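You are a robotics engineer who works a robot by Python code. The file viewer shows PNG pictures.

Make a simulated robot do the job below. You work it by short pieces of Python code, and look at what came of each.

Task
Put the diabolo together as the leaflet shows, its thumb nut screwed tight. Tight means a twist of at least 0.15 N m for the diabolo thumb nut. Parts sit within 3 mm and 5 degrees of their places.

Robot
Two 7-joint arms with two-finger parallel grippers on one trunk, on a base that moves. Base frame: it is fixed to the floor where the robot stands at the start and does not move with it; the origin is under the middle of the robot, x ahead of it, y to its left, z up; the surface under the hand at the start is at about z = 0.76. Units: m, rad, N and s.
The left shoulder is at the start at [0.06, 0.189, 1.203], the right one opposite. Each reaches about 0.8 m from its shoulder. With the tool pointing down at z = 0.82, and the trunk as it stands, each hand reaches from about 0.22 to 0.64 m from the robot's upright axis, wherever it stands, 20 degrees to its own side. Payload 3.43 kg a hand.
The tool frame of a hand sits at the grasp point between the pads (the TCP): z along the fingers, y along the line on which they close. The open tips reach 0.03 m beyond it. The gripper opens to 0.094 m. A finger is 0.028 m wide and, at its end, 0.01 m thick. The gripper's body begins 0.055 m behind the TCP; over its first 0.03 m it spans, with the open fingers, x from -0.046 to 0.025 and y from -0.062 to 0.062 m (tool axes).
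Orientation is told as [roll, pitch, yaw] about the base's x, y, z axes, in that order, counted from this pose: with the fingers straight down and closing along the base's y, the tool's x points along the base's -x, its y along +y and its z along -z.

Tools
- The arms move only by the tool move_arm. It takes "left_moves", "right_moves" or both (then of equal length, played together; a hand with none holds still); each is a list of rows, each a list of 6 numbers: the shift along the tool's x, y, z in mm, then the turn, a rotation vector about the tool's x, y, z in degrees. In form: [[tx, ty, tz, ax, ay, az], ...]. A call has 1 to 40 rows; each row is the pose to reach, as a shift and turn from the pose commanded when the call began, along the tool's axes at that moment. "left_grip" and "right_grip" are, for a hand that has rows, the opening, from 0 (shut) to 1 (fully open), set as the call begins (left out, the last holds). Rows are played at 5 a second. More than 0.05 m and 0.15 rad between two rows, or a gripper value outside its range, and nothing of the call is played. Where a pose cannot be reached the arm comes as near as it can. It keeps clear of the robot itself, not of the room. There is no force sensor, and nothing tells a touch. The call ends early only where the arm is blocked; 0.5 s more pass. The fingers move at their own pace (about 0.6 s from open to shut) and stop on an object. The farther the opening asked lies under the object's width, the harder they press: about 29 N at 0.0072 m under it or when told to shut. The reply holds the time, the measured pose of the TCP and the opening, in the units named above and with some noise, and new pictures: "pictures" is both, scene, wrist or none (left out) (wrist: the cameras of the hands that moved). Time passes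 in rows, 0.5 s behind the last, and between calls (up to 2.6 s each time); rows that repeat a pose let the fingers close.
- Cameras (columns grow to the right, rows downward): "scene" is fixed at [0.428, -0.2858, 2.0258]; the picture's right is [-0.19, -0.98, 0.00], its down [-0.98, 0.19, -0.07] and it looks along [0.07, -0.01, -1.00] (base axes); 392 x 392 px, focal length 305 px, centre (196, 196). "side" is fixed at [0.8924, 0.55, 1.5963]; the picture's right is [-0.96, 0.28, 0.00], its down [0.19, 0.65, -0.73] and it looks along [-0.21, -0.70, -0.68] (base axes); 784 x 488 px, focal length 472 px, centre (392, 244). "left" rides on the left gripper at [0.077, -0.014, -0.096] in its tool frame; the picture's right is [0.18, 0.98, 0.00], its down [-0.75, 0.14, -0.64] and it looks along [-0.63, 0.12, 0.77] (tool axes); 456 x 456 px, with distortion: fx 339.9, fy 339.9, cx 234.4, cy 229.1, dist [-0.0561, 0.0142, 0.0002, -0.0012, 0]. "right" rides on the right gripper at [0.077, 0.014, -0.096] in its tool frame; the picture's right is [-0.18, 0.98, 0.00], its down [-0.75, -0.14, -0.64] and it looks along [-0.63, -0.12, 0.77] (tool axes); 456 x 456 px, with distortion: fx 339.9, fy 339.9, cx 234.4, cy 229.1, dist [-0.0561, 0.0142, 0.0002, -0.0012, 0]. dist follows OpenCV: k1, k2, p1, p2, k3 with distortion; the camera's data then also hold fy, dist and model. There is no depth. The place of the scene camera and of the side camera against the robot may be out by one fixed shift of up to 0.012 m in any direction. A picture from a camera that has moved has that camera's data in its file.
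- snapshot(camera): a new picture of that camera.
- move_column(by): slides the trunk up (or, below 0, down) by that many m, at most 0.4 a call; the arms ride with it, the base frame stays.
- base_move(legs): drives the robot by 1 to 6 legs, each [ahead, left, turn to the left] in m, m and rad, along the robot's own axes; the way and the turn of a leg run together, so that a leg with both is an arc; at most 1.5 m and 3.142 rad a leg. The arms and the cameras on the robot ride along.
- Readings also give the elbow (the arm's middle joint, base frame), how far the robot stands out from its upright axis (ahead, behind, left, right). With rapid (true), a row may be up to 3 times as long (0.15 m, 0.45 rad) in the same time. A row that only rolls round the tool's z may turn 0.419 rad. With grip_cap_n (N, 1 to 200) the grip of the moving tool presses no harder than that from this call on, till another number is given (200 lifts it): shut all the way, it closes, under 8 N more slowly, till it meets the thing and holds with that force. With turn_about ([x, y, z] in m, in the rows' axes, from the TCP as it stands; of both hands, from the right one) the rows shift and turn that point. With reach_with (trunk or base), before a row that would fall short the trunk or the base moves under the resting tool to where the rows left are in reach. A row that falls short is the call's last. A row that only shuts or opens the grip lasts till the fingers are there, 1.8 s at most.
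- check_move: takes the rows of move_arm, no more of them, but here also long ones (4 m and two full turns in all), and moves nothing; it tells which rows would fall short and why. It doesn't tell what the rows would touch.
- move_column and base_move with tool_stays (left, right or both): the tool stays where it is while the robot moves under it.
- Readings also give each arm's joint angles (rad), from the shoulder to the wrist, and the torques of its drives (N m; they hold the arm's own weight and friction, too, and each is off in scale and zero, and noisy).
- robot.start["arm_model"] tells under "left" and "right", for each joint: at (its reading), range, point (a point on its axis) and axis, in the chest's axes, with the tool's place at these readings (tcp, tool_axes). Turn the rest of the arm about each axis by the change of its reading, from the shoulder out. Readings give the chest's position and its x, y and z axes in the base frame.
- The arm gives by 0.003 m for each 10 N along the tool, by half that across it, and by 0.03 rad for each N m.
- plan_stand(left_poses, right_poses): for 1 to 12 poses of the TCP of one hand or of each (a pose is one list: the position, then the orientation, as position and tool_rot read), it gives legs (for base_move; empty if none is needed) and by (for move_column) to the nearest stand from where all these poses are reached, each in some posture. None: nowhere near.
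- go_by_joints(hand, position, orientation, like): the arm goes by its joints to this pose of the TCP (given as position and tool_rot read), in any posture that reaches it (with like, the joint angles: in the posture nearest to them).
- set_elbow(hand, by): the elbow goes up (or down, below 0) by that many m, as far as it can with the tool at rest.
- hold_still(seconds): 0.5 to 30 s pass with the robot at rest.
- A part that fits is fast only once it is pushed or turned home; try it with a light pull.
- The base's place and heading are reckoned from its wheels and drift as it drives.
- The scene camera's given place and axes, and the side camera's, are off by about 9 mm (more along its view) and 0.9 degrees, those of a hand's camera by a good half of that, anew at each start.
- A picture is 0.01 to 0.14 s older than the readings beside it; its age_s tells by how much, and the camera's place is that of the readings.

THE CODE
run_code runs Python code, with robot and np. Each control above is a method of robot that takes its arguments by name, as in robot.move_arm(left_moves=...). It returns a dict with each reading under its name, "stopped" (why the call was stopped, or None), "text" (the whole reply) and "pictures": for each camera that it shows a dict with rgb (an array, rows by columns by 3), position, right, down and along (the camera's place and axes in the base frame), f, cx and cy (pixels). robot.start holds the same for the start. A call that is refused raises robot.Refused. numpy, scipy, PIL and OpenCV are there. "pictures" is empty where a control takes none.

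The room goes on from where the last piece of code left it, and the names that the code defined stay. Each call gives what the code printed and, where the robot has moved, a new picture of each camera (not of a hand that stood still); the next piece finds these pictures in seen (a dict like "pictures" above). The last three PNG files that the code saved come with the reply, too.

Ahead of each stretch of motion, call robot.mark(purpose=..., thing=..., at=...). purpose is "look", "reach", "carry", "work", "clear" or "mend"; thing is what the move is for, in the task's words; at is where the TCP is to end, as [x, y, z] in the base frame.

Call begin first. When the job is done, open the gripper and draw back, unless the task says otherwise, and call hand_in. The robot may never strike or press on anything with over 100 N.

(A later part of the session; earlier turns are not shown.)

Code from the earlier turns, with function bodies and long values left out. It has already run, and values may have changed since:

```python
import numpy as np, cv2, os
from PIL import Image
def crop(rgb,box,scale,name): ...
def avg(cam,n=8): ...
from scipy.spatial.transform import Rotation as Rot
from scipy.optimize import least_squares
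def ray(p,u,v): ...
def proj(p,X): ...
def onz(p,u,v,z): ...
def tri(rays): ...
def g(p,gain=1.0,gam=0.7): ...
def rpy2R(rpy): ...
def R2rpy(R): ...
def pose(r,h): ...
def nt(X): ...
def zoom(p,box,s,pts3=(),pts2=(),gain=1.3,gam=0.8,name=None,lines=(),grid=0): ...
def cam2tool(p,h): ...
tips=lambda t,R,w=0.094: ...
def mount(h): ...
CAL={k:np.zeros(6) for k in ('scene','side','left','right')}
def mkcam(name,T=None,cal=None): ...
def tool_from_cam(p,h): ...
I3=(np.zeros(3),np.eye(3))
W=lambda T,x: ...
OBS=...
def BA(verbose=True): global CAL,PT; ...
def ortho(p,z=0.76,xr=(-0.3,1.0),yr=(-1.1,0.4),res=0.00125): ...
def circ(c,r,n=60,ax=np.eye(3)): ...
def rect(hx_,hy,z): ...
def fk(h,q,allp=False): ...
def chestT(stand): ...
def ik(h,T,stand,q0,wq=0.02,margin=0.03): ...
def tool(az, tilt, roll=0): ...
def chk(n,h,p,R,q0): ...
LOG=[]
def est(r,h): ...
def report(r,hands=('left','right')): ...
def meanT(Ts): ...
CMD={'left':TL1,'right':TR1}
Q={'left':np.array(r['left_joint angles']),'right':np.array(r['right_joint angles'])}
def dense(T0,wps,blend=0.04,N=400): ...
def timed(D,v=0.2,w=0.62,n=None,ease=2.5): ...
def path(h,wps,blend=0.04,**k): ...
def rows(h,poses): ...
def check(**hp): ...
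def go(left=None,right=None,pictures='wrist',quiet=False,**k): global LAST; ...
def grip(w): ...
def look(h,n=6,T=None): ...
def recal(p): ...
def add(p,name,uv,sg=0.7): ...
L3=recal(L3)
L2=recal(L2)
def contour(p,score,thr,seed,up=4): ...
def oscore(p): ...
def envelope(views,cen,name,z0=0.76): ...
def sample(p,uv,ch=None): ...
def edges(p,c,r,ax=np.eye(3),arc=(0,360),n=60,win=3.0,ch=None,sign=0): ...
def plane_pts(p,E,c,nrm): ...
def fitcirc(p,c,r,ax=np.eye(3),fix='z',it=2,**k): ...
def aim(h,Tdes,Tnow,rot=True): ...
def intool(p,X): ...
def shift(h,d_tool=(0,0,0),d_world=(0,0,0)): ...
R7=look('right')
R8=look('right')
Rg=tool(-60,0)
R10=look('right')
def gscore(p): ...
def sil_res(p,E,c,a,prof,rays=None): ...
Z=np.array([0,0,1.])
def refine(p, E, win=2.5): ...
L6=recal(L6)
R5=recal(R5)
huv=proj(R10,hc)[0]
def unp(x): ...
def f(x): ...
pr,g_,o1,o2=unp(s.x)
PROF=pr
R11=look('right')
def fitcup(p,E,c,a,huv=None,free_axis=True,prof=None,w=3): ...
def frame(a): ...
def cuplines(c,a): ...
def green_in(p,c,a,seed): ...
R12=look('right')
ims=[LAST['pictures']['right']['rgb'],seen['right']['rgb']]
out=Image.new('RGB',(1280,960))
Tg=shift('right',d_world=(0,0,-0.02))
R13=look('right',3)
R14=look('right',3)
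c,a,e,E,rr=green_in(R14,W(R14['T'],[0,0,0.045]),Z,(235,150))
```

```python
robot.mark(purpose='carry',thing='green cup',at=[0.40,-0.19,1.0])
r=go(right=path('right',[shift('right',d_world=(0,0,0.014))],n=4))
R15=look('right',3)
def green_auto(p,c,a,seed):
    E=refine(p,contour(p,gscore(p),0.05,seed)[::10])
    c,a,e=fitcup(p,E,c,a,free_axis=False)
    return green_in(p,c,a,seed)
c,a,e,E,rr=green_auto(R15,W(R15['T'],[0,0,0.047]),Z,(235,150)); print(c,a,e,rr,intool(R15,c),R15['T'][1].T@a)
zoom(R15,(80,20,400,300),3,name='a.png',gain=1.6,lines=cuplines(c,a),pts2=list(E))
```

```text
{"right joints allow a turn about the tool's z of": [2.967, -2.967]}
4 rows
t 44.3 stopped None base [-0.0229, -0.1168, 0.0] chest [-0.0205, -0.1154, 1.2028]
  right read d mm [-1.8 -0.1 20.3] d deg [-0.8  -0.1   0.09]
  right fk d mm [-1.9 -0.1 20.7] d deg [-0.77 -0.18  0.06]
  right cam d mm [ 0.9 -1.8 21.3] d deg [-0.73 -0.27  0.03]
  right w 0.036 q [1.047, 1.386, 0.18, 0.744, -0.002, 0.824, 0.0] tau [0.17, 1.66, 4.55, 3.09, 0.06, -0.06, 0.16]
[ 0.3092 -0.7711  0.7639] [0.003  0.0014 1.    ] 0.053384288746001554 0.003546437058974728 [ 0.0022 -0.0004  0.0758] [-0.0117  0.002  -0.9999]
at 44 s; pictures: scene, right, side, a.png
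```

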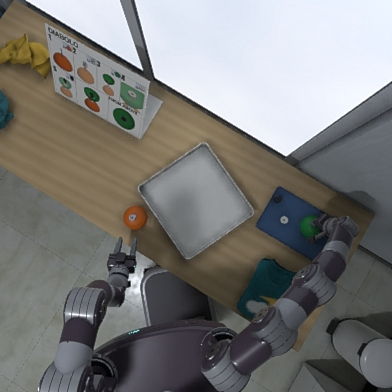

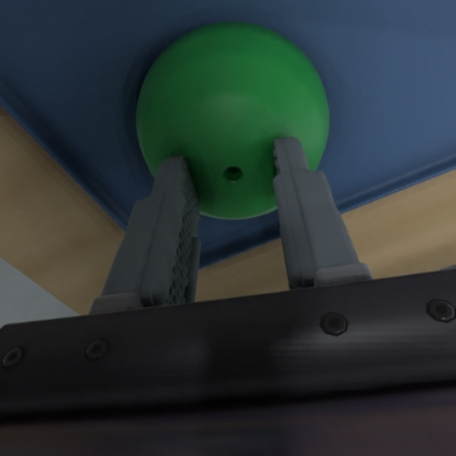

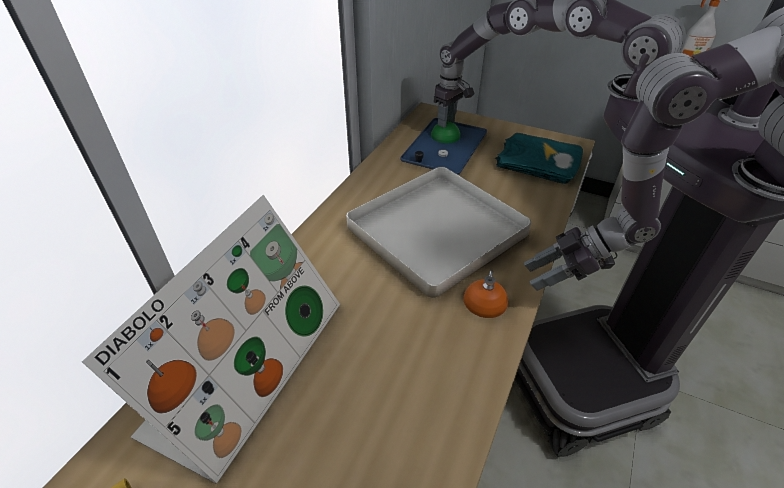

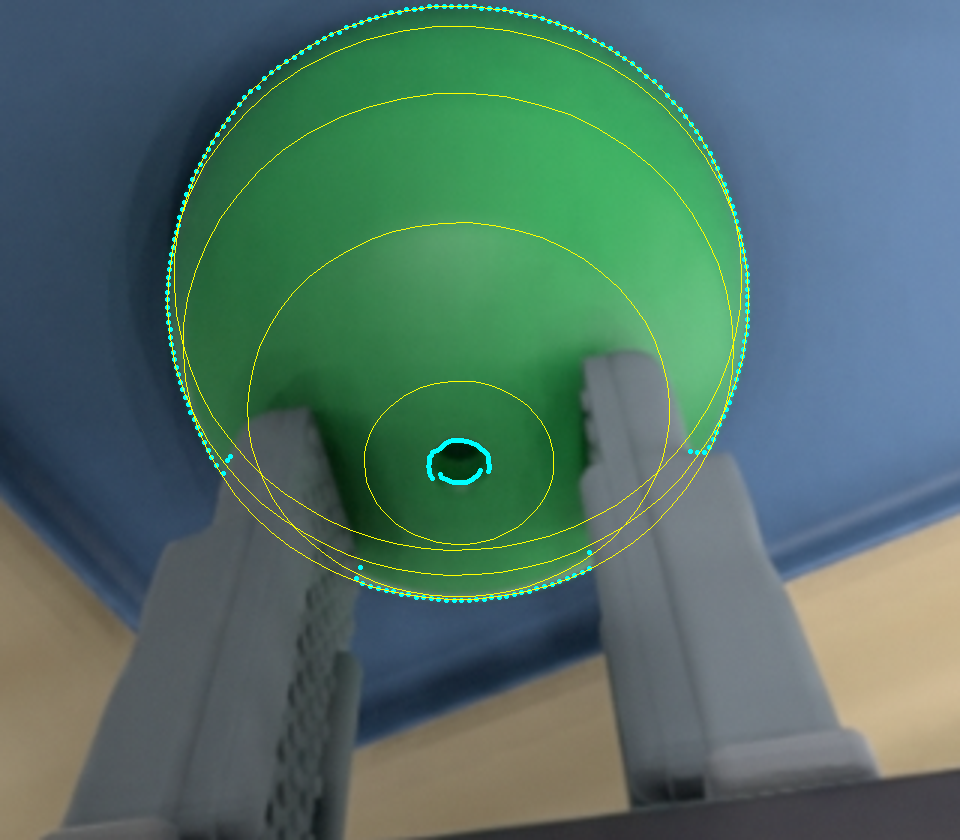

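```python
Gc=np.array([0.3105,-0.7696,0.7638])
al=np.radians(9)
Ra=Rg@Rot.from_rotvec([al,0,0]).as_matrix()   # +y finger goes lower
print('y axis',Ra[:,1],'z axis',Ra[:,2])
yh=Rg[:,1]
M=Gc+yh*0.0023+Z*0.0135
Tdes=(M-Ra[:,2]*0.0326,Ra)
b=np.array([-0.0008,0.0024,0.002])
Tg=(Tdes[0]-b-Z*0.0015,Ra@Rg.T@CMD['right'][1])
print(Tg[0]-CMD['right'][0])
pl=[CMD['right']]+path('right',[(Tg[0]+Z*0.012,Tg[1]),Tg],v=0.03,w=0.3,blend=0.004)
robot.mark(purpose='mend',thing='green cup',at=list(Tg[0]))
r=go(right=pl,right_grip=1.0)
R16=look('right',3)
c,a,e,E,rr=green_auto(R16,Gc,Z,(235,150)); print(c,a,e,rr,intool(R16,c),R16['T'][1].T@a)
def tipcup(p,c,a,w,zt=0.0326):
    for s_ in (1,-1):
        X=W(p['T'],[0,s_*w/2,zt])-c; z=X@a; rr=np.linalg.norm(X-z*a); print('  tip',s_,'r %.1f z %.1f  cup r %.1f'%(rr*1000,z*1000,np.interp(z,np.array(PROF)[:,1],np.array(PROF)[:,0])*1000))
tipcup(R16,c,Z,0.094)
zoom(R16,(80,20,400,300),3,name='a.png',gain=1.6,lines=cuplines(c,a),pts2=list(E))
```

```text
y axis [ 0.8554  0.4938 -0.1564] z axis [-0.1355 -0.0782 -0.9877]
[ 0.0065  0.0031 -0.0129]
{"right joints allow a turn about the tool's z of": [2.967, -2.967], 'stopped in row 1 (right hand)': 'the arm was blocked; the commanded pose is now the measured one'}
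8 rows
t 45.3 stopped stopped in row 1 (right hand): the arm was blocked; the commanded pose is now the measured one base [-0.0229, -0.1169, 0.0] chest [-0.019, -0.1174, 1.2017]
  right read d mm [-7.4 -4.3 28. ] d deg [ 4.22 -7.79 -0.12]
  right fk d mm [-8.4 -2.  28.8] d deg [ 4.24 -7.78 -0.  ]
  right cam d mm [-5.5 -3.3 27.7] d deg [ 4.32 -7.73 -0.03]
  right w 0.0574 q [1.047, 1.384, 0.183, 0.749, 0.0, 0.824, 0.0] tau [0.29, -14.63, -7.6, -3.79, -0.19, 0.31, 0.05]
[ 0.3096 -0.7703  0.7636] [0.0027 0.0033 1.    ] 0.051917945988251314 0.0035054619997266804 [ 0.0016 -0.0003  0.0706] [ 0.0002  0.0039 -1.    ]
  tip 1 r 47.3 z 38.0  cup r 31.1
  tip -1 r 46.7 z 38.0  cup r 31.1
at 45 s; pictures: scene, right, side, a.png
```

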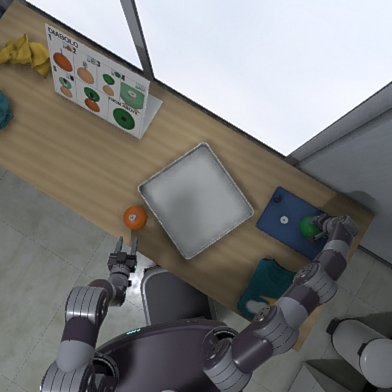

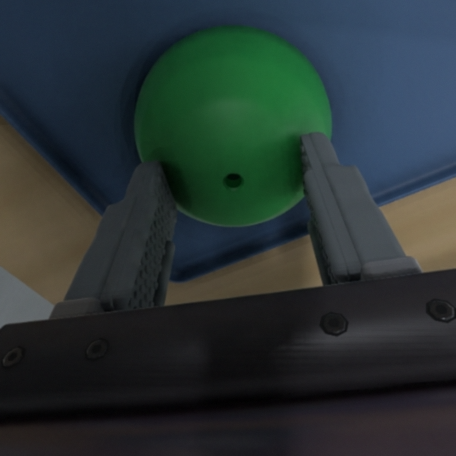

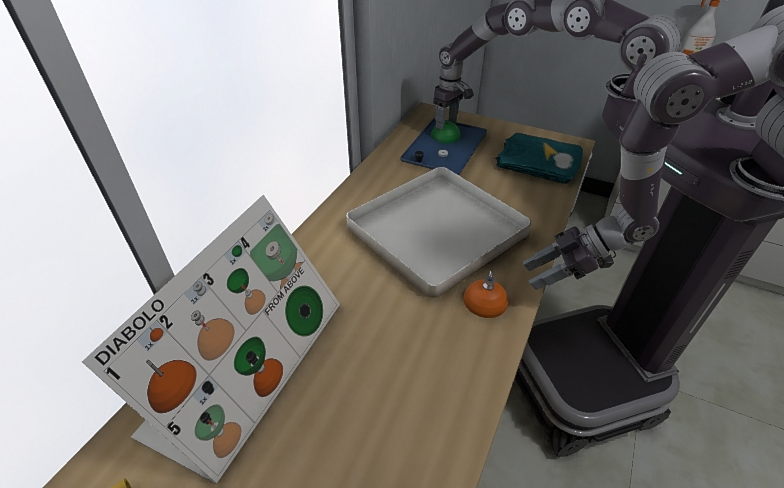

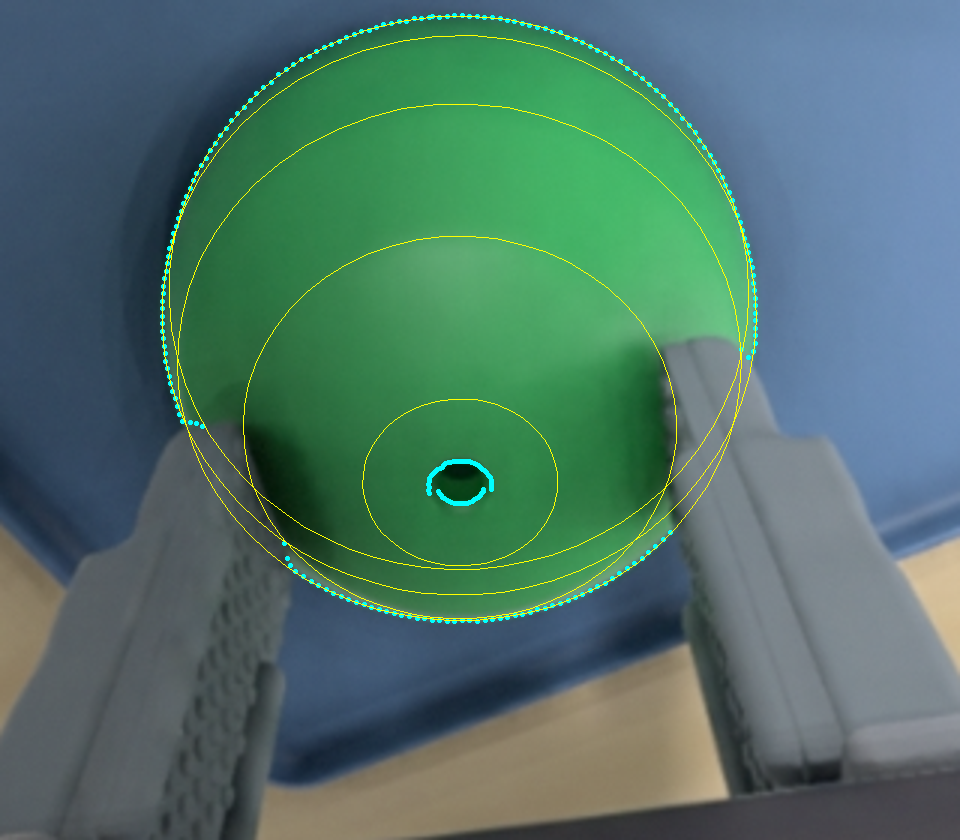

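```python
CMD['right']=R16['T']
Gc=np.array([0.3098,-0.7701,0.7638])
M=Gc+yh*0.0025+Z*0.0135
Tg=(M-Ra[:,2]*0.0308-Z*0.0015,Ra)
print(Tg[0]-CMD['right'][0])
pl=[CMD['right']]+path('right',[(Tg[0]+Z*0.012,Tg[1]),Tg],v=0.035,w=0.3,blend=0.004)
robot.mark(purpose='mend',thing='green cup',at=list(Tg[0]))
r=go(right=pl,right_grip=1.0)
R17=look('right',3)
c,a,e,E,rr=green_auto(R17,Gc,Z,(235,150)); print(c,a,e,rr,intool(R17,c),R17['T'][1].T@a)
tipcup(R17,c,Z,r['right_gripper_width'],0.0308)
zoom(R17,(80,20,400,300),3,name='a.png',gain=1.6,lines=cuplines(c,a),pts2=list(E))
```

```text
[ 0.0055  0.0051 -0.0279]
{"right joints allow a turn about the tool's z of": [2.793, -3.142]}
8 rows
t 47.4 stopped None base [-0.0229, -0.1169, 0.0] chest [-0.0188, -0.119, 1.2038]
  right read d mm [-1.3 -2.  -1.5] d deg [ 0.   -0.    0.07]
  right fk d mm [-1.8 -1.2  0.9] d deg [ 0.05 -0.05  0.04]
  right cam d mm [ 2.3 -2.2 -0.9] d deg [0.19 0.01 0.12]
  right w 0.0938 q [0.976, 1.513, 0.143, 0.648, -0.206, 0.859, 0.208] tau [0.34, -15.65, -7.88, -4.41, -0.33, -0.03, 0.03]
[ 0.3093 -0.7708  0.7638] [0.0105 0.002  0.9999] 0.060759774800955554 0.003436368132269436 [ 0.001  -0.0004  0.0425] [-0.0025 -0.1455 -0.9894]
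  tip 1 r 48.6 z 4.2  cup r 48.9
  tip -1 r 44.1 z 18.8  cup r 44.9
at 47 s; pictures: scene, right, side, a.png
```

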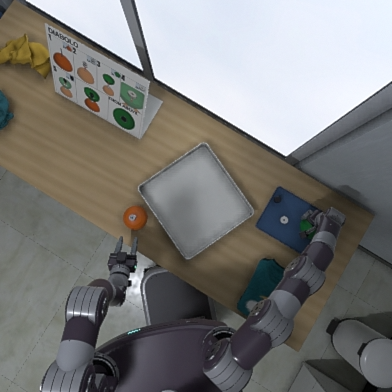

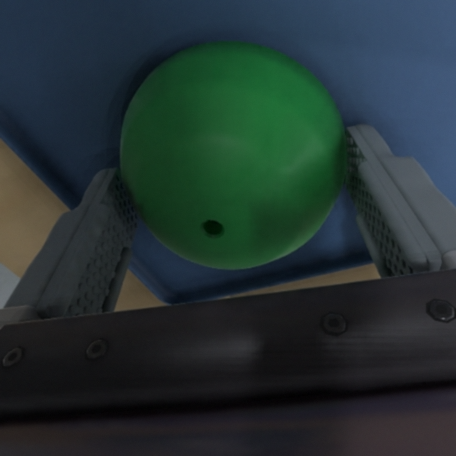

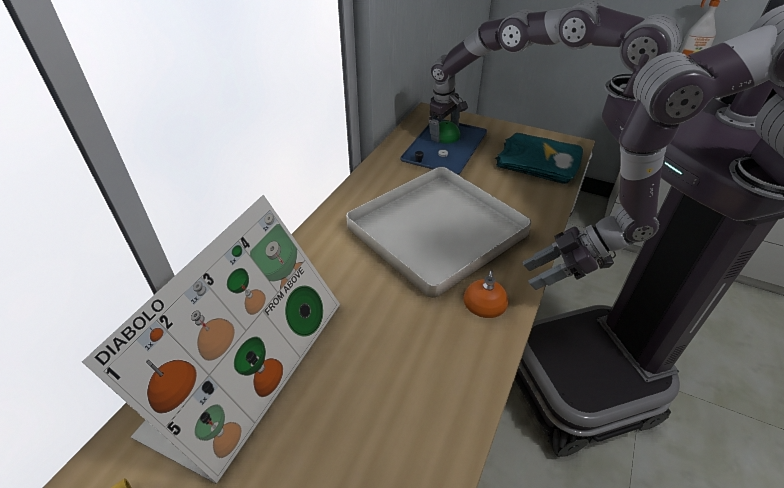

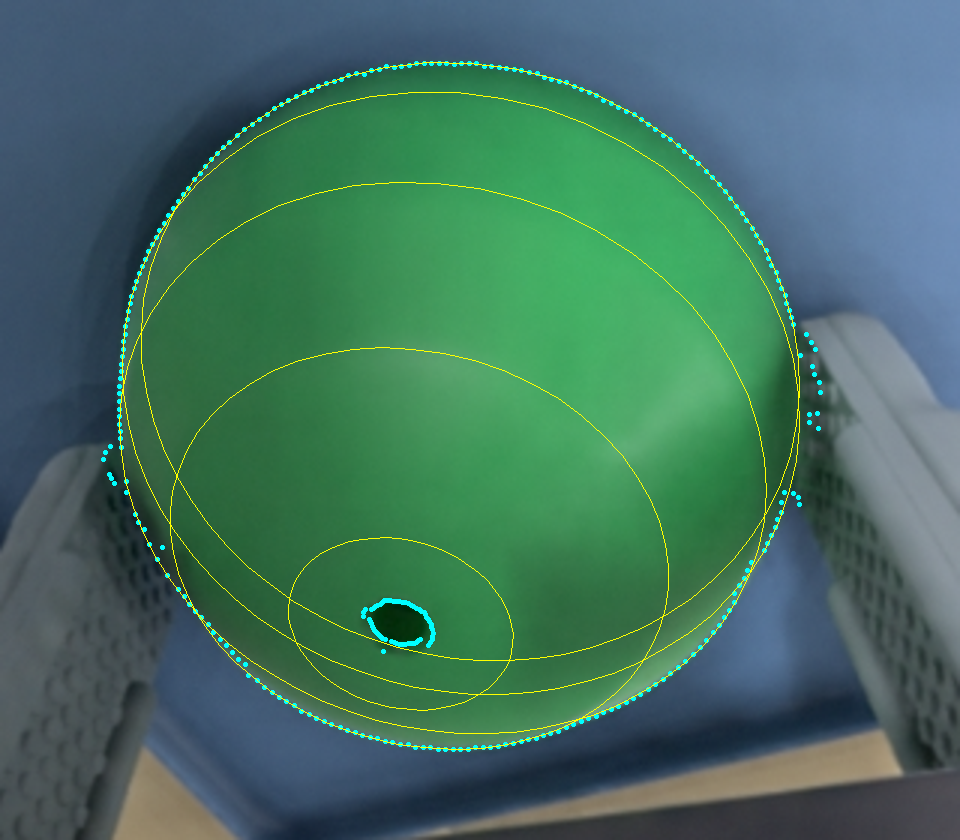

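```python
r=go(right=[CMD['right']],right_grip=grip(0.086),pictures='none')
robot.mark(purpose='carry',thing='green cup',at=[0.40,-0.19,1.0])
r=go(right=path('right',[shift('right',d_world=(0,0,0.011))],n=4))
R18=look('right',3)
c,a,e,E,rr=green_auto(R18,W(R18['T'],[0.001,-0.0004,0.0425]),Z,(235,150)); print(c,a,e,rr,intool(R18,c),R18['T'][1].T@a)
tipcup(R18,c,a,r['right_gripper_width'],0.0308)
zoom(R18,(80,20,400,300),3,name='a.png',gain=1.6,lines=cuplines(c,a),pts2=list(E))
```

```text
{"right joints allow a turn about the tool's z of": [2.793, -3.142]}
1 rows
t 48.0 stopped None base [-0.0229, -0.1169, 0.0] chest [-0.0189, -0.1189, 1.2038]
  right read d mm [-1.  -2.1 -1.7] d deg [ 0.   -0.    0.07]
  right fk d mm [-1.6 -1.6  1.1] d deg [-0.02 -0.09 -0.02]
  right w 0.093 q [0.976, 1.515, 0.141, 0.646, -0.206, 0.86, 0.209] tau [-0.2, -16.25, -8.05, -4.03, -0.22, 0.24, 0.09]
{"right joints allow a turn about the tool's z of": [2.793, -3.142]}
4 rows
t 49.0 stopped None base [-0.0229, -0.1169, 0.0] chest [-0.0185, -0.1193, 1.2038]
  right read d mm [-0.4  0.  -1.6] d deg [0.02 0.07 0.01]
  right fk d mm [-0.9 -0.7  0.8] d deg [ 0.02 -0.03  0.02]
  right cam d mm [ 1.8 -2.7 -1.1] d deg [0.15 0.09 0.11]
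  right w 0.093 q [0.974, 1.463, 0.162, 0.686, -0.208, 0.852, 0.213] tau [0.46, -17.27, -9.39, -4.85, -0.3, 0.28, 0.0]
[ 0.3097 -0.77    0.7749] [0.0081 0.0007 1.    ] 0.06155041589164853 0.003377265583721348 [ 0.0011 -0.0004  0.0422] [-0.0021 -0.1493 -0.9888]
  tip 1 r 48.1 z 4.3  cup r 48.9
  tip -1 r 43.9 z 18.2  cup r 45.1
at 49 s; pictures: scene, right, side, a.png
```

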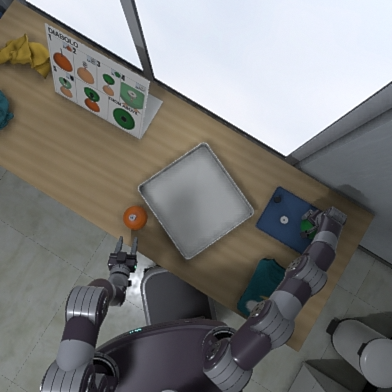

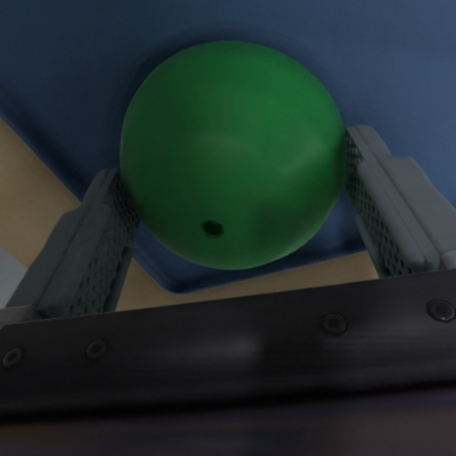

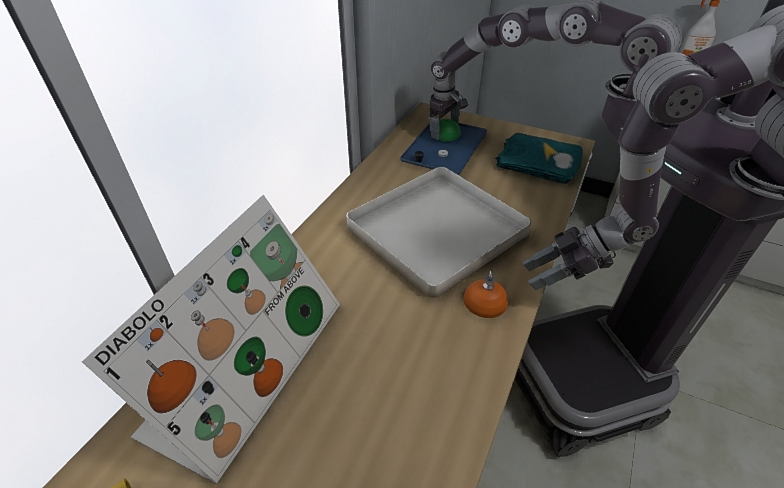

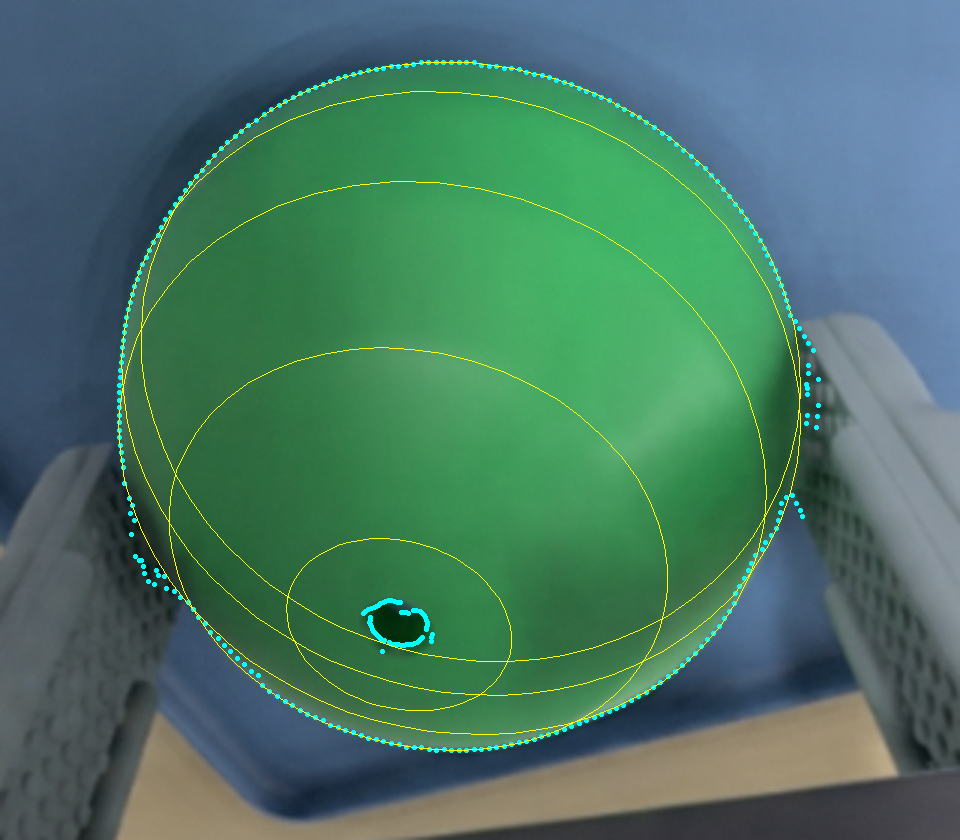

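```python
p=look('right',2,T=R18['T']); c2,a2,e,E,rr=green_in(p,c,a,(235,150)); print('creep',intool(p,c2)-intool(R18,c))
cR=intool(R18,c); aR=np.array([-0.002,-0.152,-0.988]); aR/=np.linalg.norm(aR)
STAND=(-0.0203,-0.1173,0,0.001)
def fkw(h,q):
    c_,Rc=chestT(STAND); t,R=fk(h,q); return c_+Rc@t,Rc@R
def simik(h,poses,q):
    c_,Rc=chestT(STAND); q=np.array(q,float); out=[]; T0=fkw(h,q); dt=T0[0]-CMD[h][0]; prev=CMD[h]
    for T in poses:
        for f_ in np.linspace(.2,1,5):
            t=prev[0]+(T[0]-prev[0])*f_+dt; R=Rot.from_rotvec(Rot.from_matrix(T[1]@prev[1].T).as_rotvec()*f_).as_matrix()@prev[1]
            for it in range(3):
                tt,Rt,ps,axs=fk(h,q,True)
                J=np.vstack([np.cross(axs,tt-ps).T,axs.T*0.3]); e=np.concatenate([Rc.T@(t-c_)-tt,0.3*Rot.from_matrix(Rc.T@R@Rt.T).as_rotvec()])
                q+=J.T@np.linalg.solve(J@J.T+1e-5*np.eye(6),e)
        out.append(q.copy()); prev=T
    return np.array(out)
HC=np.array([0.40,-0.20,0.96])
RH=tool(78,84,90); TH=(HC-RH@cR,RH)
def pinch(c,a,depth=0.015,ang=11,back=0.0):
    e=np.cross(Z,a); e/=np.linalg.norm(e); e*=-np.sign(e[0])
    an=np.radians(ang); z=a*np.cos(an)-e*np.sin(an); y=-e*np.cos(an)-a*np.sin(an)
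    R=np.stack([np.cross(y,z),y,z],1)
    return (c+a*depth+e*(0.0473-depth*np.tan(an))-z*(0.0305+back),R)
TLp=pinch(HC,RH@aR,back=0.055); print(TLp[0],TLp[1][:,0],TLp[1][:,2])
SHR=np.array([0.040,-0.3065,0])
def inplane(sh,az,rho,z,tilt,roll=0): return (np.array([sh[0]+rho*np.cos(np.radians(az)),sh[1]+rho*np.sin(np.radians(az)),z]),tool(az,tilt,roll))
w1=(CMD['right'][0]+[-0.003,0,0.055],tool(-60,3))
w2=inplane(SHR,-36,0.50,0.92,47)
q1=ik('right',w1,STAND,Q['right'])[0]; q2=ik('right',w2,STAND,np.array([0.6,0.9,0.6,1.4,0,-0.5,0]))[0]; q3=ik('right',TH,STAND,np.array([0.3,0.9,0.6,1.6,-1.6,-1.5,1.5]))[0]
print(q1,q2,q3,sep='\n')
def jdense(h,qs,end,blend=0.25,N=300):
    qs=np.array(qs); seg=np.linalg.norm(np.diff(qs,axis=0),axis=1); s=np.concatenate([[0],np.cumsum(seg)]); u=np.linspace(0,s[-1],N)
    soft=lambda x,b: np.maximum(x,0) if b<=0 else np.where(x<-b,0,np.where(x>b,x,(x+b)**2/(4*b)))
    bl=lambda j:0 if j==0 or j==len(seg) else min(blend,seg[j-1]*.5,seg[j]*.5)
    q=qs[0]+sum(((soft(u-s[k],bl(k))-soft(u-s[k+1],bl(k+1)))/seg[k])[:,None]*(qs[k+1]-qs[k]) for k in range(len(seg)))
    D=[fkw(h,x) for x in q]
    d0=CMD[h][0]-D[0][0]; d1=end[0]-D[-1][0]; r0=Rot.from_matrix(CMD[h][1]@D[0][1].T).as_rotvec(); r1=Rot.from_matrix(end[1]@D[-1][1].T).as_rotvec()
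    out=[]
    for (t,R),f_ in zip(D,u/s[-1]):
        a0=max(0,1-f_*4); a1=max(0,1-(1-f_)*4)
        out.append((t+a0*d0+a1*d1,Rot.from_rotvec(a0*r0+a1*r1).as_matrix()@R))
    return out
plR=timed(jdense('right',[Q['right'],q1,q2,q3],TH),v=0.2,w=0.66,ease=3)
plL=timed(dense(CMD['left'],[TLp]),n=len(plR)-8,ease=5); plL=[CMD['left']]*8+plL
qs=simik('right',plR,Q['right'])
for T,q in zip(plR,qs): print(np.round(W(T,cR),3),np.round(q,2))
print(np.round(simik('left',plL,Q['left'])[-1],2))
check(right=plR,left=plL)
```

```text
creep [-0. -0.  0.]
[ 0.3548 -0.1201  0.9633] [ 0.0099  0.0469 -0.9989] [-0.0152 -0.9988 -0.047 ]
[ 1.035   1.1978  0.2603  0.9057 -0.0016  0.7266  0.0135]
[ 0.6285  0.7162  0.6653  1.5777 -0.0003 -0.6367  0.0003]
[ 0.4085  0.9985  0.5732  1.5308 -1.7737 -1.4746  1.6104]
[ 0.311 -0.769  0.782] [ 0.98  1.43  0.17  0.71 -0.18  0.84  0.19]
[ 0.313 -0.768  0.801] [ 1.    1.34  0.21  0.79 -0.11  0.8   0.12]
[ 0.327 -0.764  0.824] [ 1.01  1.18  0.28  0.92 -0.02  0.66  0.03]
[ 0.356 -0.752  0.826] [ 0.96  1.09  0.37  1.02 -0.    0.47  0.01]
[ 0.384 -0.736  0.829] [0.9  1.01 0.44 1.1  0.   0.27 0.  ]
[ 0.41  -0.716  0.836] [ 0.84  0.93  0.52  1.19  0.02  0.07 -0.02]
[ 0.432 -0.691  0.847] [ 0.78  0.67  1.03  0.89  0.23  0.01 -0.23]
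[ 0.45  -0.664  0.862] [ 0.72  0.45  1.53  0.5   0.28  0.01 -0.28]
[ 0.465 -0.634  0.879] [ 0.66  0.33  1.95  0.07  0.34  0.03 -0.35]
[ 0.487 -0.604  0.892] [ 0.62  0.51  2.22 -0.54  0.59  0.13 -0.57]
[ 0.51  -0.576  0.898] [ 0.6   0.77  2.24 -0.92  0.87  0.23 -0.82]
[ 0.528 -0.545  0.902] [ 0.58  0.94  2.21 -1.1   1.07  0.32 -0.97]
[ 0.541 -0.513  0.905] [ 0.57  1.03  2.18 -1.18  1.21  0.42 -1.06]
[ 0.55  -0.479  0.909] [ 0.55  1.08  2.16 -1.21  1.31  0.53 -1.11]
[ 0.553 -0.445  0.912] [ 0.54  1.11  2.15 -1.22  1.37  0.63 -1.12]
[ 0.552 -0.412  0.916] [ 0.53  1.12  2.14 -1.21  1.41  0.74 -1.11]
[ 0.547 -0.38   0.919] [ 0.51  1.13  2.13 -1.2   1.44  0.84 -1.08]
[ 0.539 -0.349  0.923] [ 0.5   1.13  2.13 -1.18  1.45  0.95 -1.05]
[ 0.527 -0.321  0.927] [ 0.49  1.13  2.12 -1.16  1.46  1.05 -1.01]
[ 0.512 -0.295  0.932] [ 0.47  1.13  2.12 -1.13  1.45  1.15 -0.96]
[ 0.495 -0.272  0.936] [ 0.46  1.12  2.12 -1.11  1.45  1.25 -0.9 ]
[ 0.476 -0.251  0.941] [ 0.45  1.12  2.11 -1.09  1.43  1.35 -0.85]
[ 0.455 -0.233  0.946] [ 0.44  1.11  2.11 -1.06  1.42  1.44 -0.79]
[ 0.434 -0.217  0.951] [ 0.43  1.11  2.1  -1.04  1.4   1.54 -0.74]
[ 0.415 -0.207  0.956] [ 0.42  1.11  2.1  -1.02  1.38  1.61 -0.69]
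[ 0.404 -0.202  0.959] [ 0.41  1.11  2.1  -1.01  1.37  1.66 -0.66]
[ 0.4  -0.2   0.96] [ 0.41  1.11  2.1  -1.    1.37  1.67 -0.65]
[ 0.05  0.85  0.93  1.3  -1.64 -1.53  0.05]
every row is in reach
at 49 s; pictures: scene, side
```

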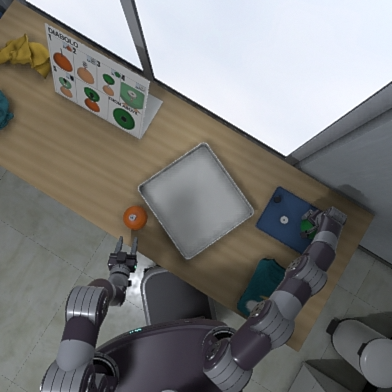

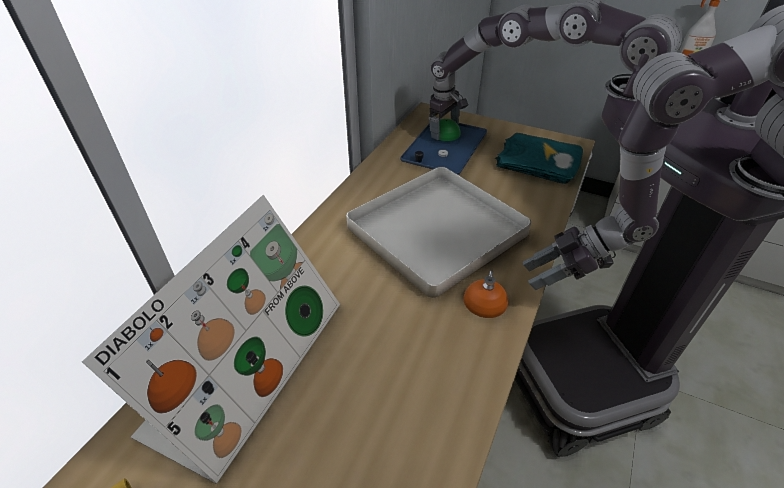

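```python
w1=(CMD['right'][0]+[-0.008,0.005,0.085],tool(-60,5))
w2=inplane(SHR,-38,0.50,0.95,48)
q1=ik('right',w1,STAND,Q['right'])[0]; q2=ik('right',w2,STAND,np.array([0.6,0.7,0.6,1.5,0,-0.5,0]))[0]
q1[4]=q2[4]=0
plR=timed(jdense('right',[Q['right'],q1,q2,q3],TH),v=0.2,w=0.66,ease=3)
plL=timed(dense(CMD['left'],[TLp]),n=len(plR)-8,ease=5); plL=[CMD['left']]*8+plL
print(np.round([W(T,cR) for T in plR[::2]],3))
rc=check(right=plR,left=plL)
if 'every row' in rc['text']:
    robot.mark(purpose='carry',thing='green cup',at=list(TH[0]))
    r=go(right=plR,left=plL,left_grip=grip(0.032))
    R19=look('right',4); L12=look('left',4)
    c,a,e,E,rr=green_auto(R19,W(R19['T'],cR),R19['T'][1]@aR,(235,150)); print(c,a,e,rr,intool(R19,c),R19['T'][1].T@a)
    zoom(R19,(0,0,456,300),2.5,name='a.png',gain=1.5,lines=cuplines(c,a),pts3=tips(*L12['T'],w=0.032))
    zoom(L12,(100,0,456,320),3,name='b.png',gain=1.5,lines=cuplines(c,a))
```

```text
[[ 0.311 -0.769  0.782]
 [ 0.313 -0.767  0.835]
 [ 0.361 -0.744  0.86 ]
 [ 0.412 -0.706  0.875]
 [ 0.45  -0.654  0.906]
 [ 0.498 -0.596  0.924]
 [ 0.535 -0.531  0.927]
 [ 0.551 -0.461  0.929]
 [ 0.548 -0.392  0.932]
 [ 0.528 -0.33   0.936]
 [ 0.497 -0.277  0.942]
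 [ 0.457 -0.235  0.949]
 [ 0.416 -0.208  0.957]
 [ 0.4   -0.2    0.96 ]]
every row is in reach
{"left joints allow a turn about the tool's z of": [3.316, -2.967], "right joints allow a turn about the tool's z of": [1.396, -4.887]}
27 rows
t 54.9 stopped None base [-0.0229, -0.1169, 0.0] chest [-0.018, -0.1174, 1.2067]
  left read d mm [ 0.1  1.9 -0.4] d deg [ 0.3  -0.19  0.13]
  left fk d mm [-1.7  3.1  0.8] d deg [ 0.29 -0.21  0.17]
  left cam d mm [-1.5  1.3 -0.4] d deg [ 0.41 -0.17  0.24]
  left w 0.0322 q [0.047, 0.838, 0.965, 1.278, -1.634, -1.522, 0.047] tau [0.71, -8.9, -5.33, -1.06, 0.04, -0.84, -0.03]
  right read d mm [-0.9  0.4 -2.6] d deg [-0.32 -0.11 -0.03]
  right fk d mm [-2.7  2.6 -1.5] d deg [-0.42 -0.21  0.02]
  right cam d mm [ 0.7 -0.  -1.9] d deg [-0.29 -0.07  0.04]
  right w 0.0929 q [0.41, 1.0, 0.588, 1.525, -1.773, -1.466, 1.593] tau [-0.03, -13.18, -5.03, -0.8, -0.08, -1.05, -0.03]
[ 0.3991 -0.199   0.9576] [-0.2035 -0.9785 -0.0333] 0.09961909983648759 0.003767182363599914 [ 0.001  -0.0005  0.0423] [-0.0041 -0.143  -0.9897]
at 55 s; pictures: scene, right, left, side, a.png, b.png
```

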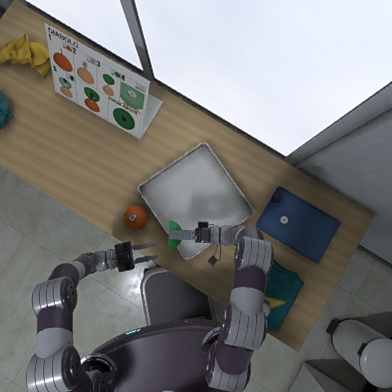

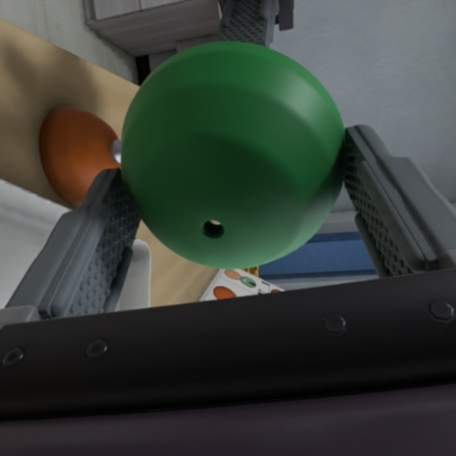

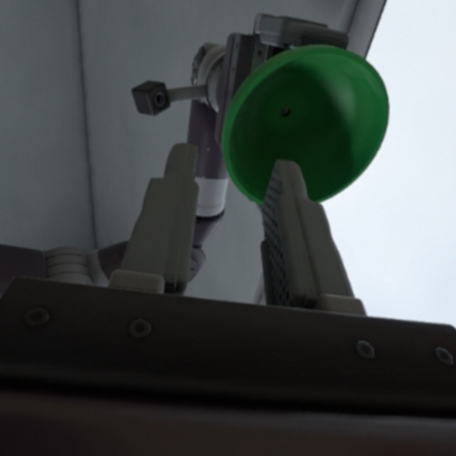

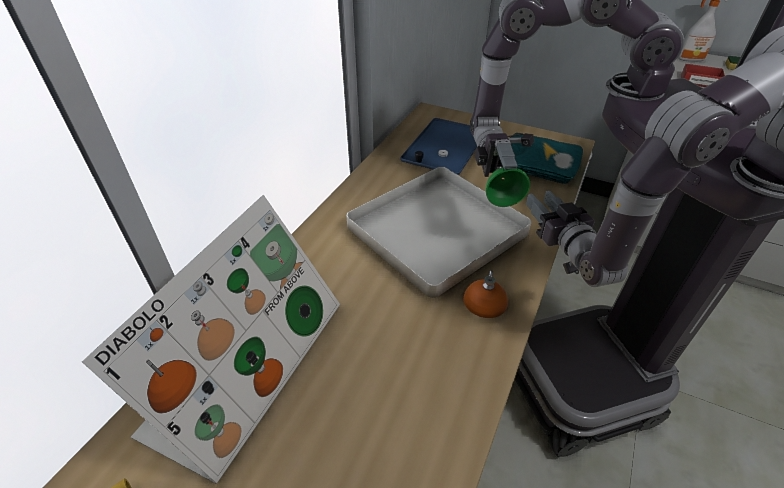

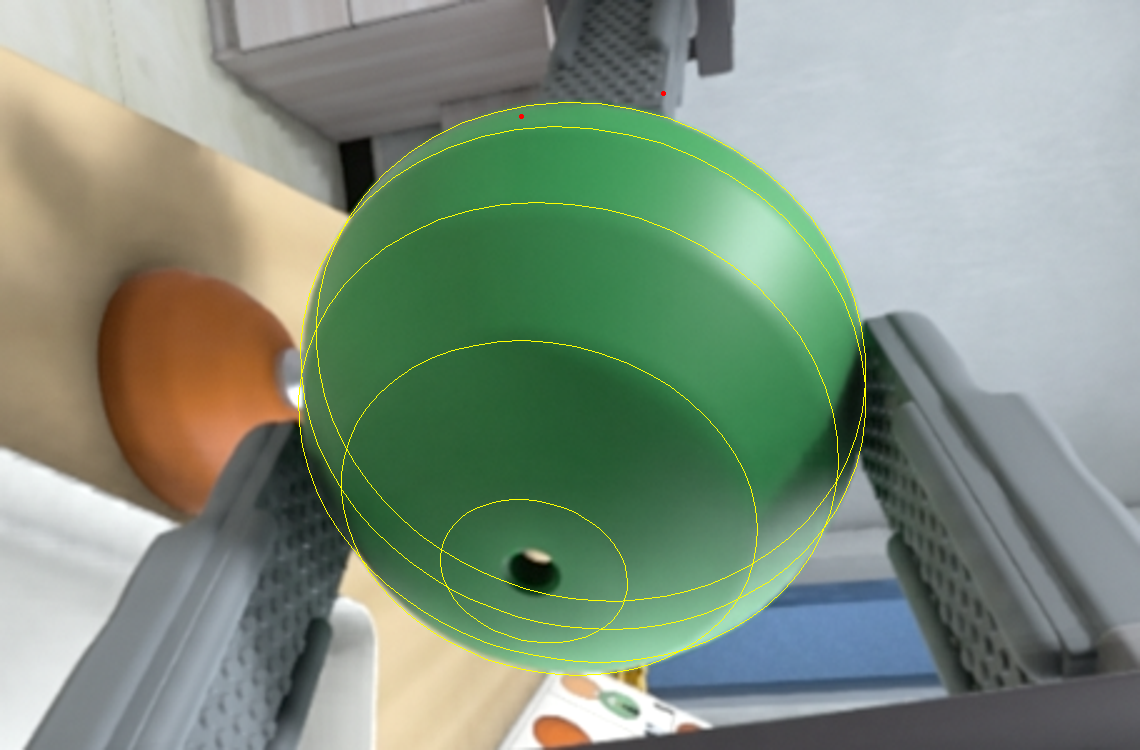

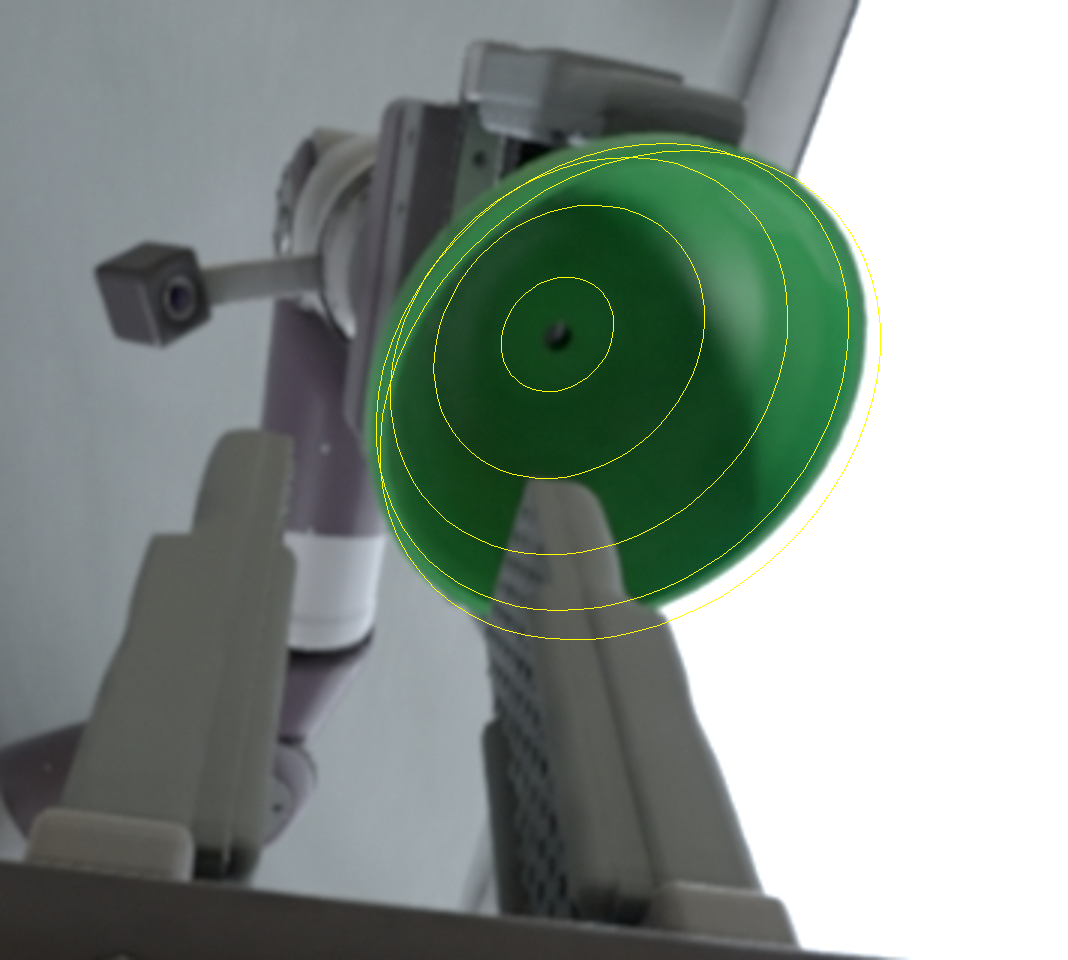

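```python
OBS=[o for o in OBS if not (o[1] is I3)]
FO=[('right',0.094,-1,1,(298/2.5,420/2.5)),('right',0.094,-1,-1,(350/2.5,543/2.5)),('right',0.094,1,1,(867/2.5,320/2.5)),('right',0.094,1,-1,(865/2.5,465/2.5)),
('right',0.0224,-1,1,(150+270/5.5,60+514/5.5)),('right',0.0224,1,1,(150+592/5.5,60+458/5.5)),('right',0.0404,-1,1,(175+22/7,60+680/7)),('right',0.0404,1,1,(175+733/7,60+553/7)),
('left',0.094,-1,1,(302/2.5,336/2.5)),('left',0.094,-1,-1,(303/2.5,478/2.5)),('left',0.094,1,1,(866/2.5,431/2.5)),('left',0.094,1,-1,(810/2.5,551/2.5)),
('left',0.0401,-1,1,(80+429/4,120+100/4)),('left',0.0401,1,1,(80+826/4,120+168/4)),('left',0.0401,1,-1,(80+762/4,120+365/4)),
('left',0.0053,-1,1,(80+449/3,455/3)),('left',0.0053,1,1,(80+497/3,466/3)),('left',0.045,-1,1,(150+155/5,40+518/5)),('left',0.045,1,1,(150+708/5,40+613/5)),('left',0.045,1,-1,(150+628/5,40+862/5))]
# cup outlines, each with the pose of its view
def goodE(p,c,a,sc,thr,seed,tol=1.0,step=16):
    E=refine(p,contour(p,sc(p),thr,seed)[::step]); c,a,e=fitcup(p,E,c,a); return E[abs(sil_res(p,E,c,a,PROF))<tol],c,a
cH,aH=c.copy(),a.copy()
EL12,cl,al_=goodE(L12,cH,aH,gscore,0.1,(310,110),0.5,10); print(cl-cH,al_,aH,len(EL12))
hL,rr,e,Eh=fitcirc(L12,cl+al_*0.044,0.0035,ax=frame(al_),win=4,it=3); print(proj(L12,hL),rr)
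zoom(L12,(200,30,410,220),5,name='a.png',gain=2,lines=cuplines(cl,al_)[:1]+[circ(cl,0.0464,ax=frame(al_))],pts2=list(EL12)+list(Eh))
SIL=[]
for p,key,c0,a0,sc,thr,seed in ((R10,'g0',Gc,Z,gscore,.03,(235,100)),(R11,'g0',Gc,Z,gscore,.05,(235,150)),(R17,'g1',Gc,Z,gscore,.05,(235,150)),(R19,'gh',cH,aH,gscore,.05,(235,150)),
      (L6,'o',o1,Z,oscore,.2,(235,90)),(R5,'o',o1,Z,oscore,.2,(235,60)),(R7,'o',o1,Z,oscore,.2,(235,60)),(R8,'o',o1,Z,oscore,.2,(235,60)),(L3,'o2',np.array([.66,.0885,.76]),Z,oscore,.2,(250,40)),(L2,'o2',np.array([.66,.0885,.76]),Z,oscore,.2,(400,40))):
    p=recal(p); E,c_,a_=goodE(p,c0,a0,sc,thr,seed,0.5,24); SIL.append((p,key,E)); print(key,p['name'],len(E),c_,a_)
SIL.append((L12,'gh',EL12[::2]))
```

```text
[-0.0021 -0.0022 -0.0009] [-0.2133 -0.9761 -0.0415] [-0.2035 -0.9785 -0.0333] 148
[[284.9879 114.1043]] 0.0023160129499207338
g0 right 84 [ 0.31   -0.7693  0.7639] [-0.0028  0.0015  1.    ]
g0 right 100 [ 0.3099 -0.7689  0.7633] [-0.0042  0.0009  1.    ]
g1 right 92 [ 0.3093 -0.7708  0.7638] [0.0036 0.0028 1.    ]
gh right 61 [ 0.3989 -0.1994  0.9575] [-0.2017 -0.979  -0.0298]
o left 52 [ 0.4879 -0.0594  0.7603] [0.     0.0045 1.    ]
o right 60 [ 0.4896 -0.059   0.7602] [-0.0043  0.0016  1.    ]
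o right 57 [ 0.4891 -0.0589  0.7595] [-0.0066  0.0215  0.9997]
o right 61 [ 0.49   -0.0606  0.759 ] [0.     0.0076 1.    ]
o2 left 46 [0.6596 0.0885 0.7601] [-0.0145  0.0165  0.9998]
o2 left 24 [0.6573 0.0868 0.762 ] [-0.0096  0.0159  0.9998]
at 55 s; pictures: a.png
```

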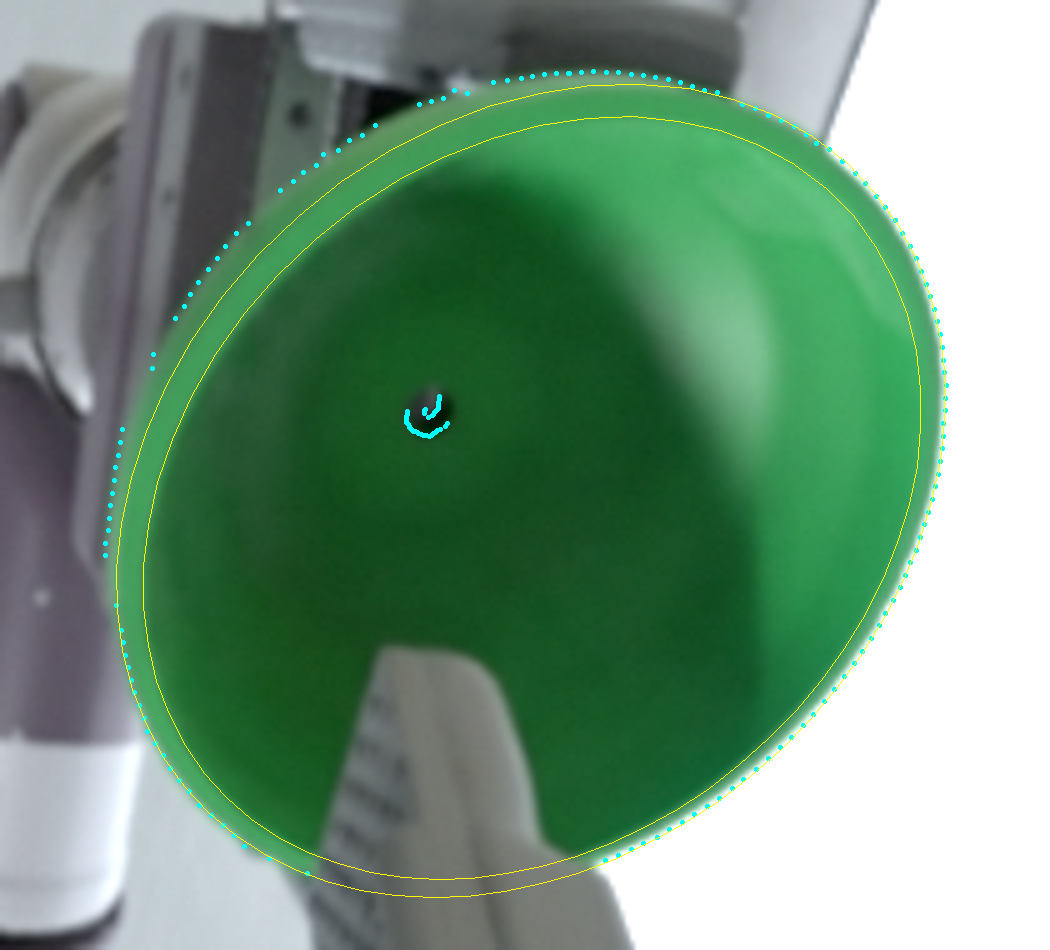

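```python
keys=['g0','g1','gh','o','o2']; c_init={'g0':Gc,'g1':Gc,'gh':cH,'o':o1,'o2':np.array([.66,.0885,.76])}
NRM=[np.array([[(ray(p,u,v)[1]@p[k]) for k in('right','down','along')] for u,v in E]) for p,key,E in SIL]
HOLE={0:huv,4:np.array([150+369/5,40+532/5]),5:np.array([232.14,109.8]),8:np.array([80+562/3.5,443/3.5]),9:np.array([320+722/6,508/6])}
fH=frame(aH)
def unp2(x):
    cal=dict(CAL); cal['left']=x[0:6]/1000; cal['right']=x[6:12]/1000
    fe=x[12:15]/1000; sc=1+x[15]/100; cs={k:c_init[k]+x[16+3*i:19+3*i]/1000 for i,k in enumerate(keys)}
    ah=aH+fH[:,:2]@x[31:33]/1000; return cal,fe,sc,cs,ah/np.linalg.norm(ah),x[33:].reshape(-1,6)/1000
def f2(x):
    cal,fe,sc,cs,ah,dv=unp2(x); res=[]; pr=np.array(PROF)*sc
    for h,w,sy,sx,uv in FO: res.append((proj(mkcam(h,I3,cal),[sx*fe[1],sy*(w/2+fe[0]),fe[2]])[0]-uv)/0.6)
    for i,((p,key,E),N_) in enumerate(zip(SIL,NRM)):
        T=(p['T'][0]+dv[i,:3],Rot.from_rotvec(dv[i,3:]).as_matrix()@p['T'][1]); q=mkcam(p['name'],T,cal)
        D=N_@np.stack([q['right'],q['down'],q['along']]); a_=ah if key=='gh' else Z
        res.append(sil_res(q,E,cs[key],a_,pr,[(q['position'],d) for d in D])/0.3)
        if i in HOLE: res.append((proj(q,cs[key]+a_*pr[-1,1])[0]-HOLE[i])/0.6)
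    res+=[dv[:,:3].ravel()/0.0008,dv[:,3:].ravel()/0.002,cal['left']/np.array([.003]*3+[.006]*3),cal['right']/np.array([.003]*3+[.006]*3),
          [(fe[1]-.0135)/.001,(fe[2]-.03)/.001,(cs['o'][2]-cs['o2'][2])/.0002,(cs['g0'][2]-cs['g1'][2])/.0002,(cs['o'][2]-.76)/.004]]
    return np.concatenate(res)
x0=np.zeros(33+6*len(SIL)); x0[:6]=CAL['left']*1000; x0[6:12]=CAL['right']*1000; x0[12:15]=[1,13.2,30]
import time; t_=time.time()
s=least_squares(f2,x0,loss='soft_l1',max_nfev=12,diff_step=None); cal,fe,sc,cs,ah,dv=unp2(s.x); print(time.time()-t_)
for h in('left','right'): print(h,cal[h][:3]*1000,np.degrees(cal[h][3:]))
print(fe*1000,sc,cs,ah); print(np.round(dv*1000,1)); print(np.round(s.fun[:40]*.6,1))
```

```text
35.073401927948
left [ 1.1349 -0.3948 -1.7455] [0.0105 0.3058 0.1157]
right [-1.5741 -0.0132 -1.0746] [0.0461 0.0766 0.095 ]
[ 0.8905 13.5482 30.0472] 1.0027285796853247 {'g0': array([ 0.3098, -0.7682,  0.7651]), 'g1': array([ 0.3093, -0.7698,  0.7651]), 'gh': array([ 0.3974, -0.201 ,  0.9575]), 'o': array([ 0.4886, -0.0597,  0.7607]), 'o2': array([0.6595, 0.088 , 0.7607])} [-0.2042 -0.9783 -0.035 ]
[[-0.1  0.2 -0.2  0.5 -0.1  0. ]
 [ 0.1 -0.2  0.3 -0.5  0.1  0. ]
 [ 0.  -0.  -0.2 -0.1 -0.1  0. ]
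 [-0.4 -0.4 -0.4 -0.   0.   0.2]
 [ 0.6 -0.2  0.3  0.1  0.1 -0. ]
 [-0.2 -0.2 -0.8 -0.3  0.4 -0. ]
 [ 0.2 -0.3 -0.1  0.3 -0.3 -0. ]
 [-0.7  1.4  0.2  0.2  0.4 -0. ]
 [-0.1 -0.3  0.5 -0.2  0.2 -0. ]
 [ 0.1  0.3 -0.4  0.  -0.1 -0. ]
 [ 0.5  0.4  0.4 -0.7  0.   0.4]]
[-1.3 -0.1  0.4 -0.   0.3  0.3 -0.1 -0.5  0.2 -0.1 -0.2  0.   0.1 -0.1 -0.1  0.5 -0.7 -0.5  0.2 -1.3 -0.4 -0.1  0.3 -0.1  0.1 -0.1 -0.1 -0.2 -0.2  0.9 -0.3
  0.3  0.5 -0.5  0.3  0.3  0.4  0.2 -0.3  0.5]
at 55 s; pictures: none, as the robot has not moved
```

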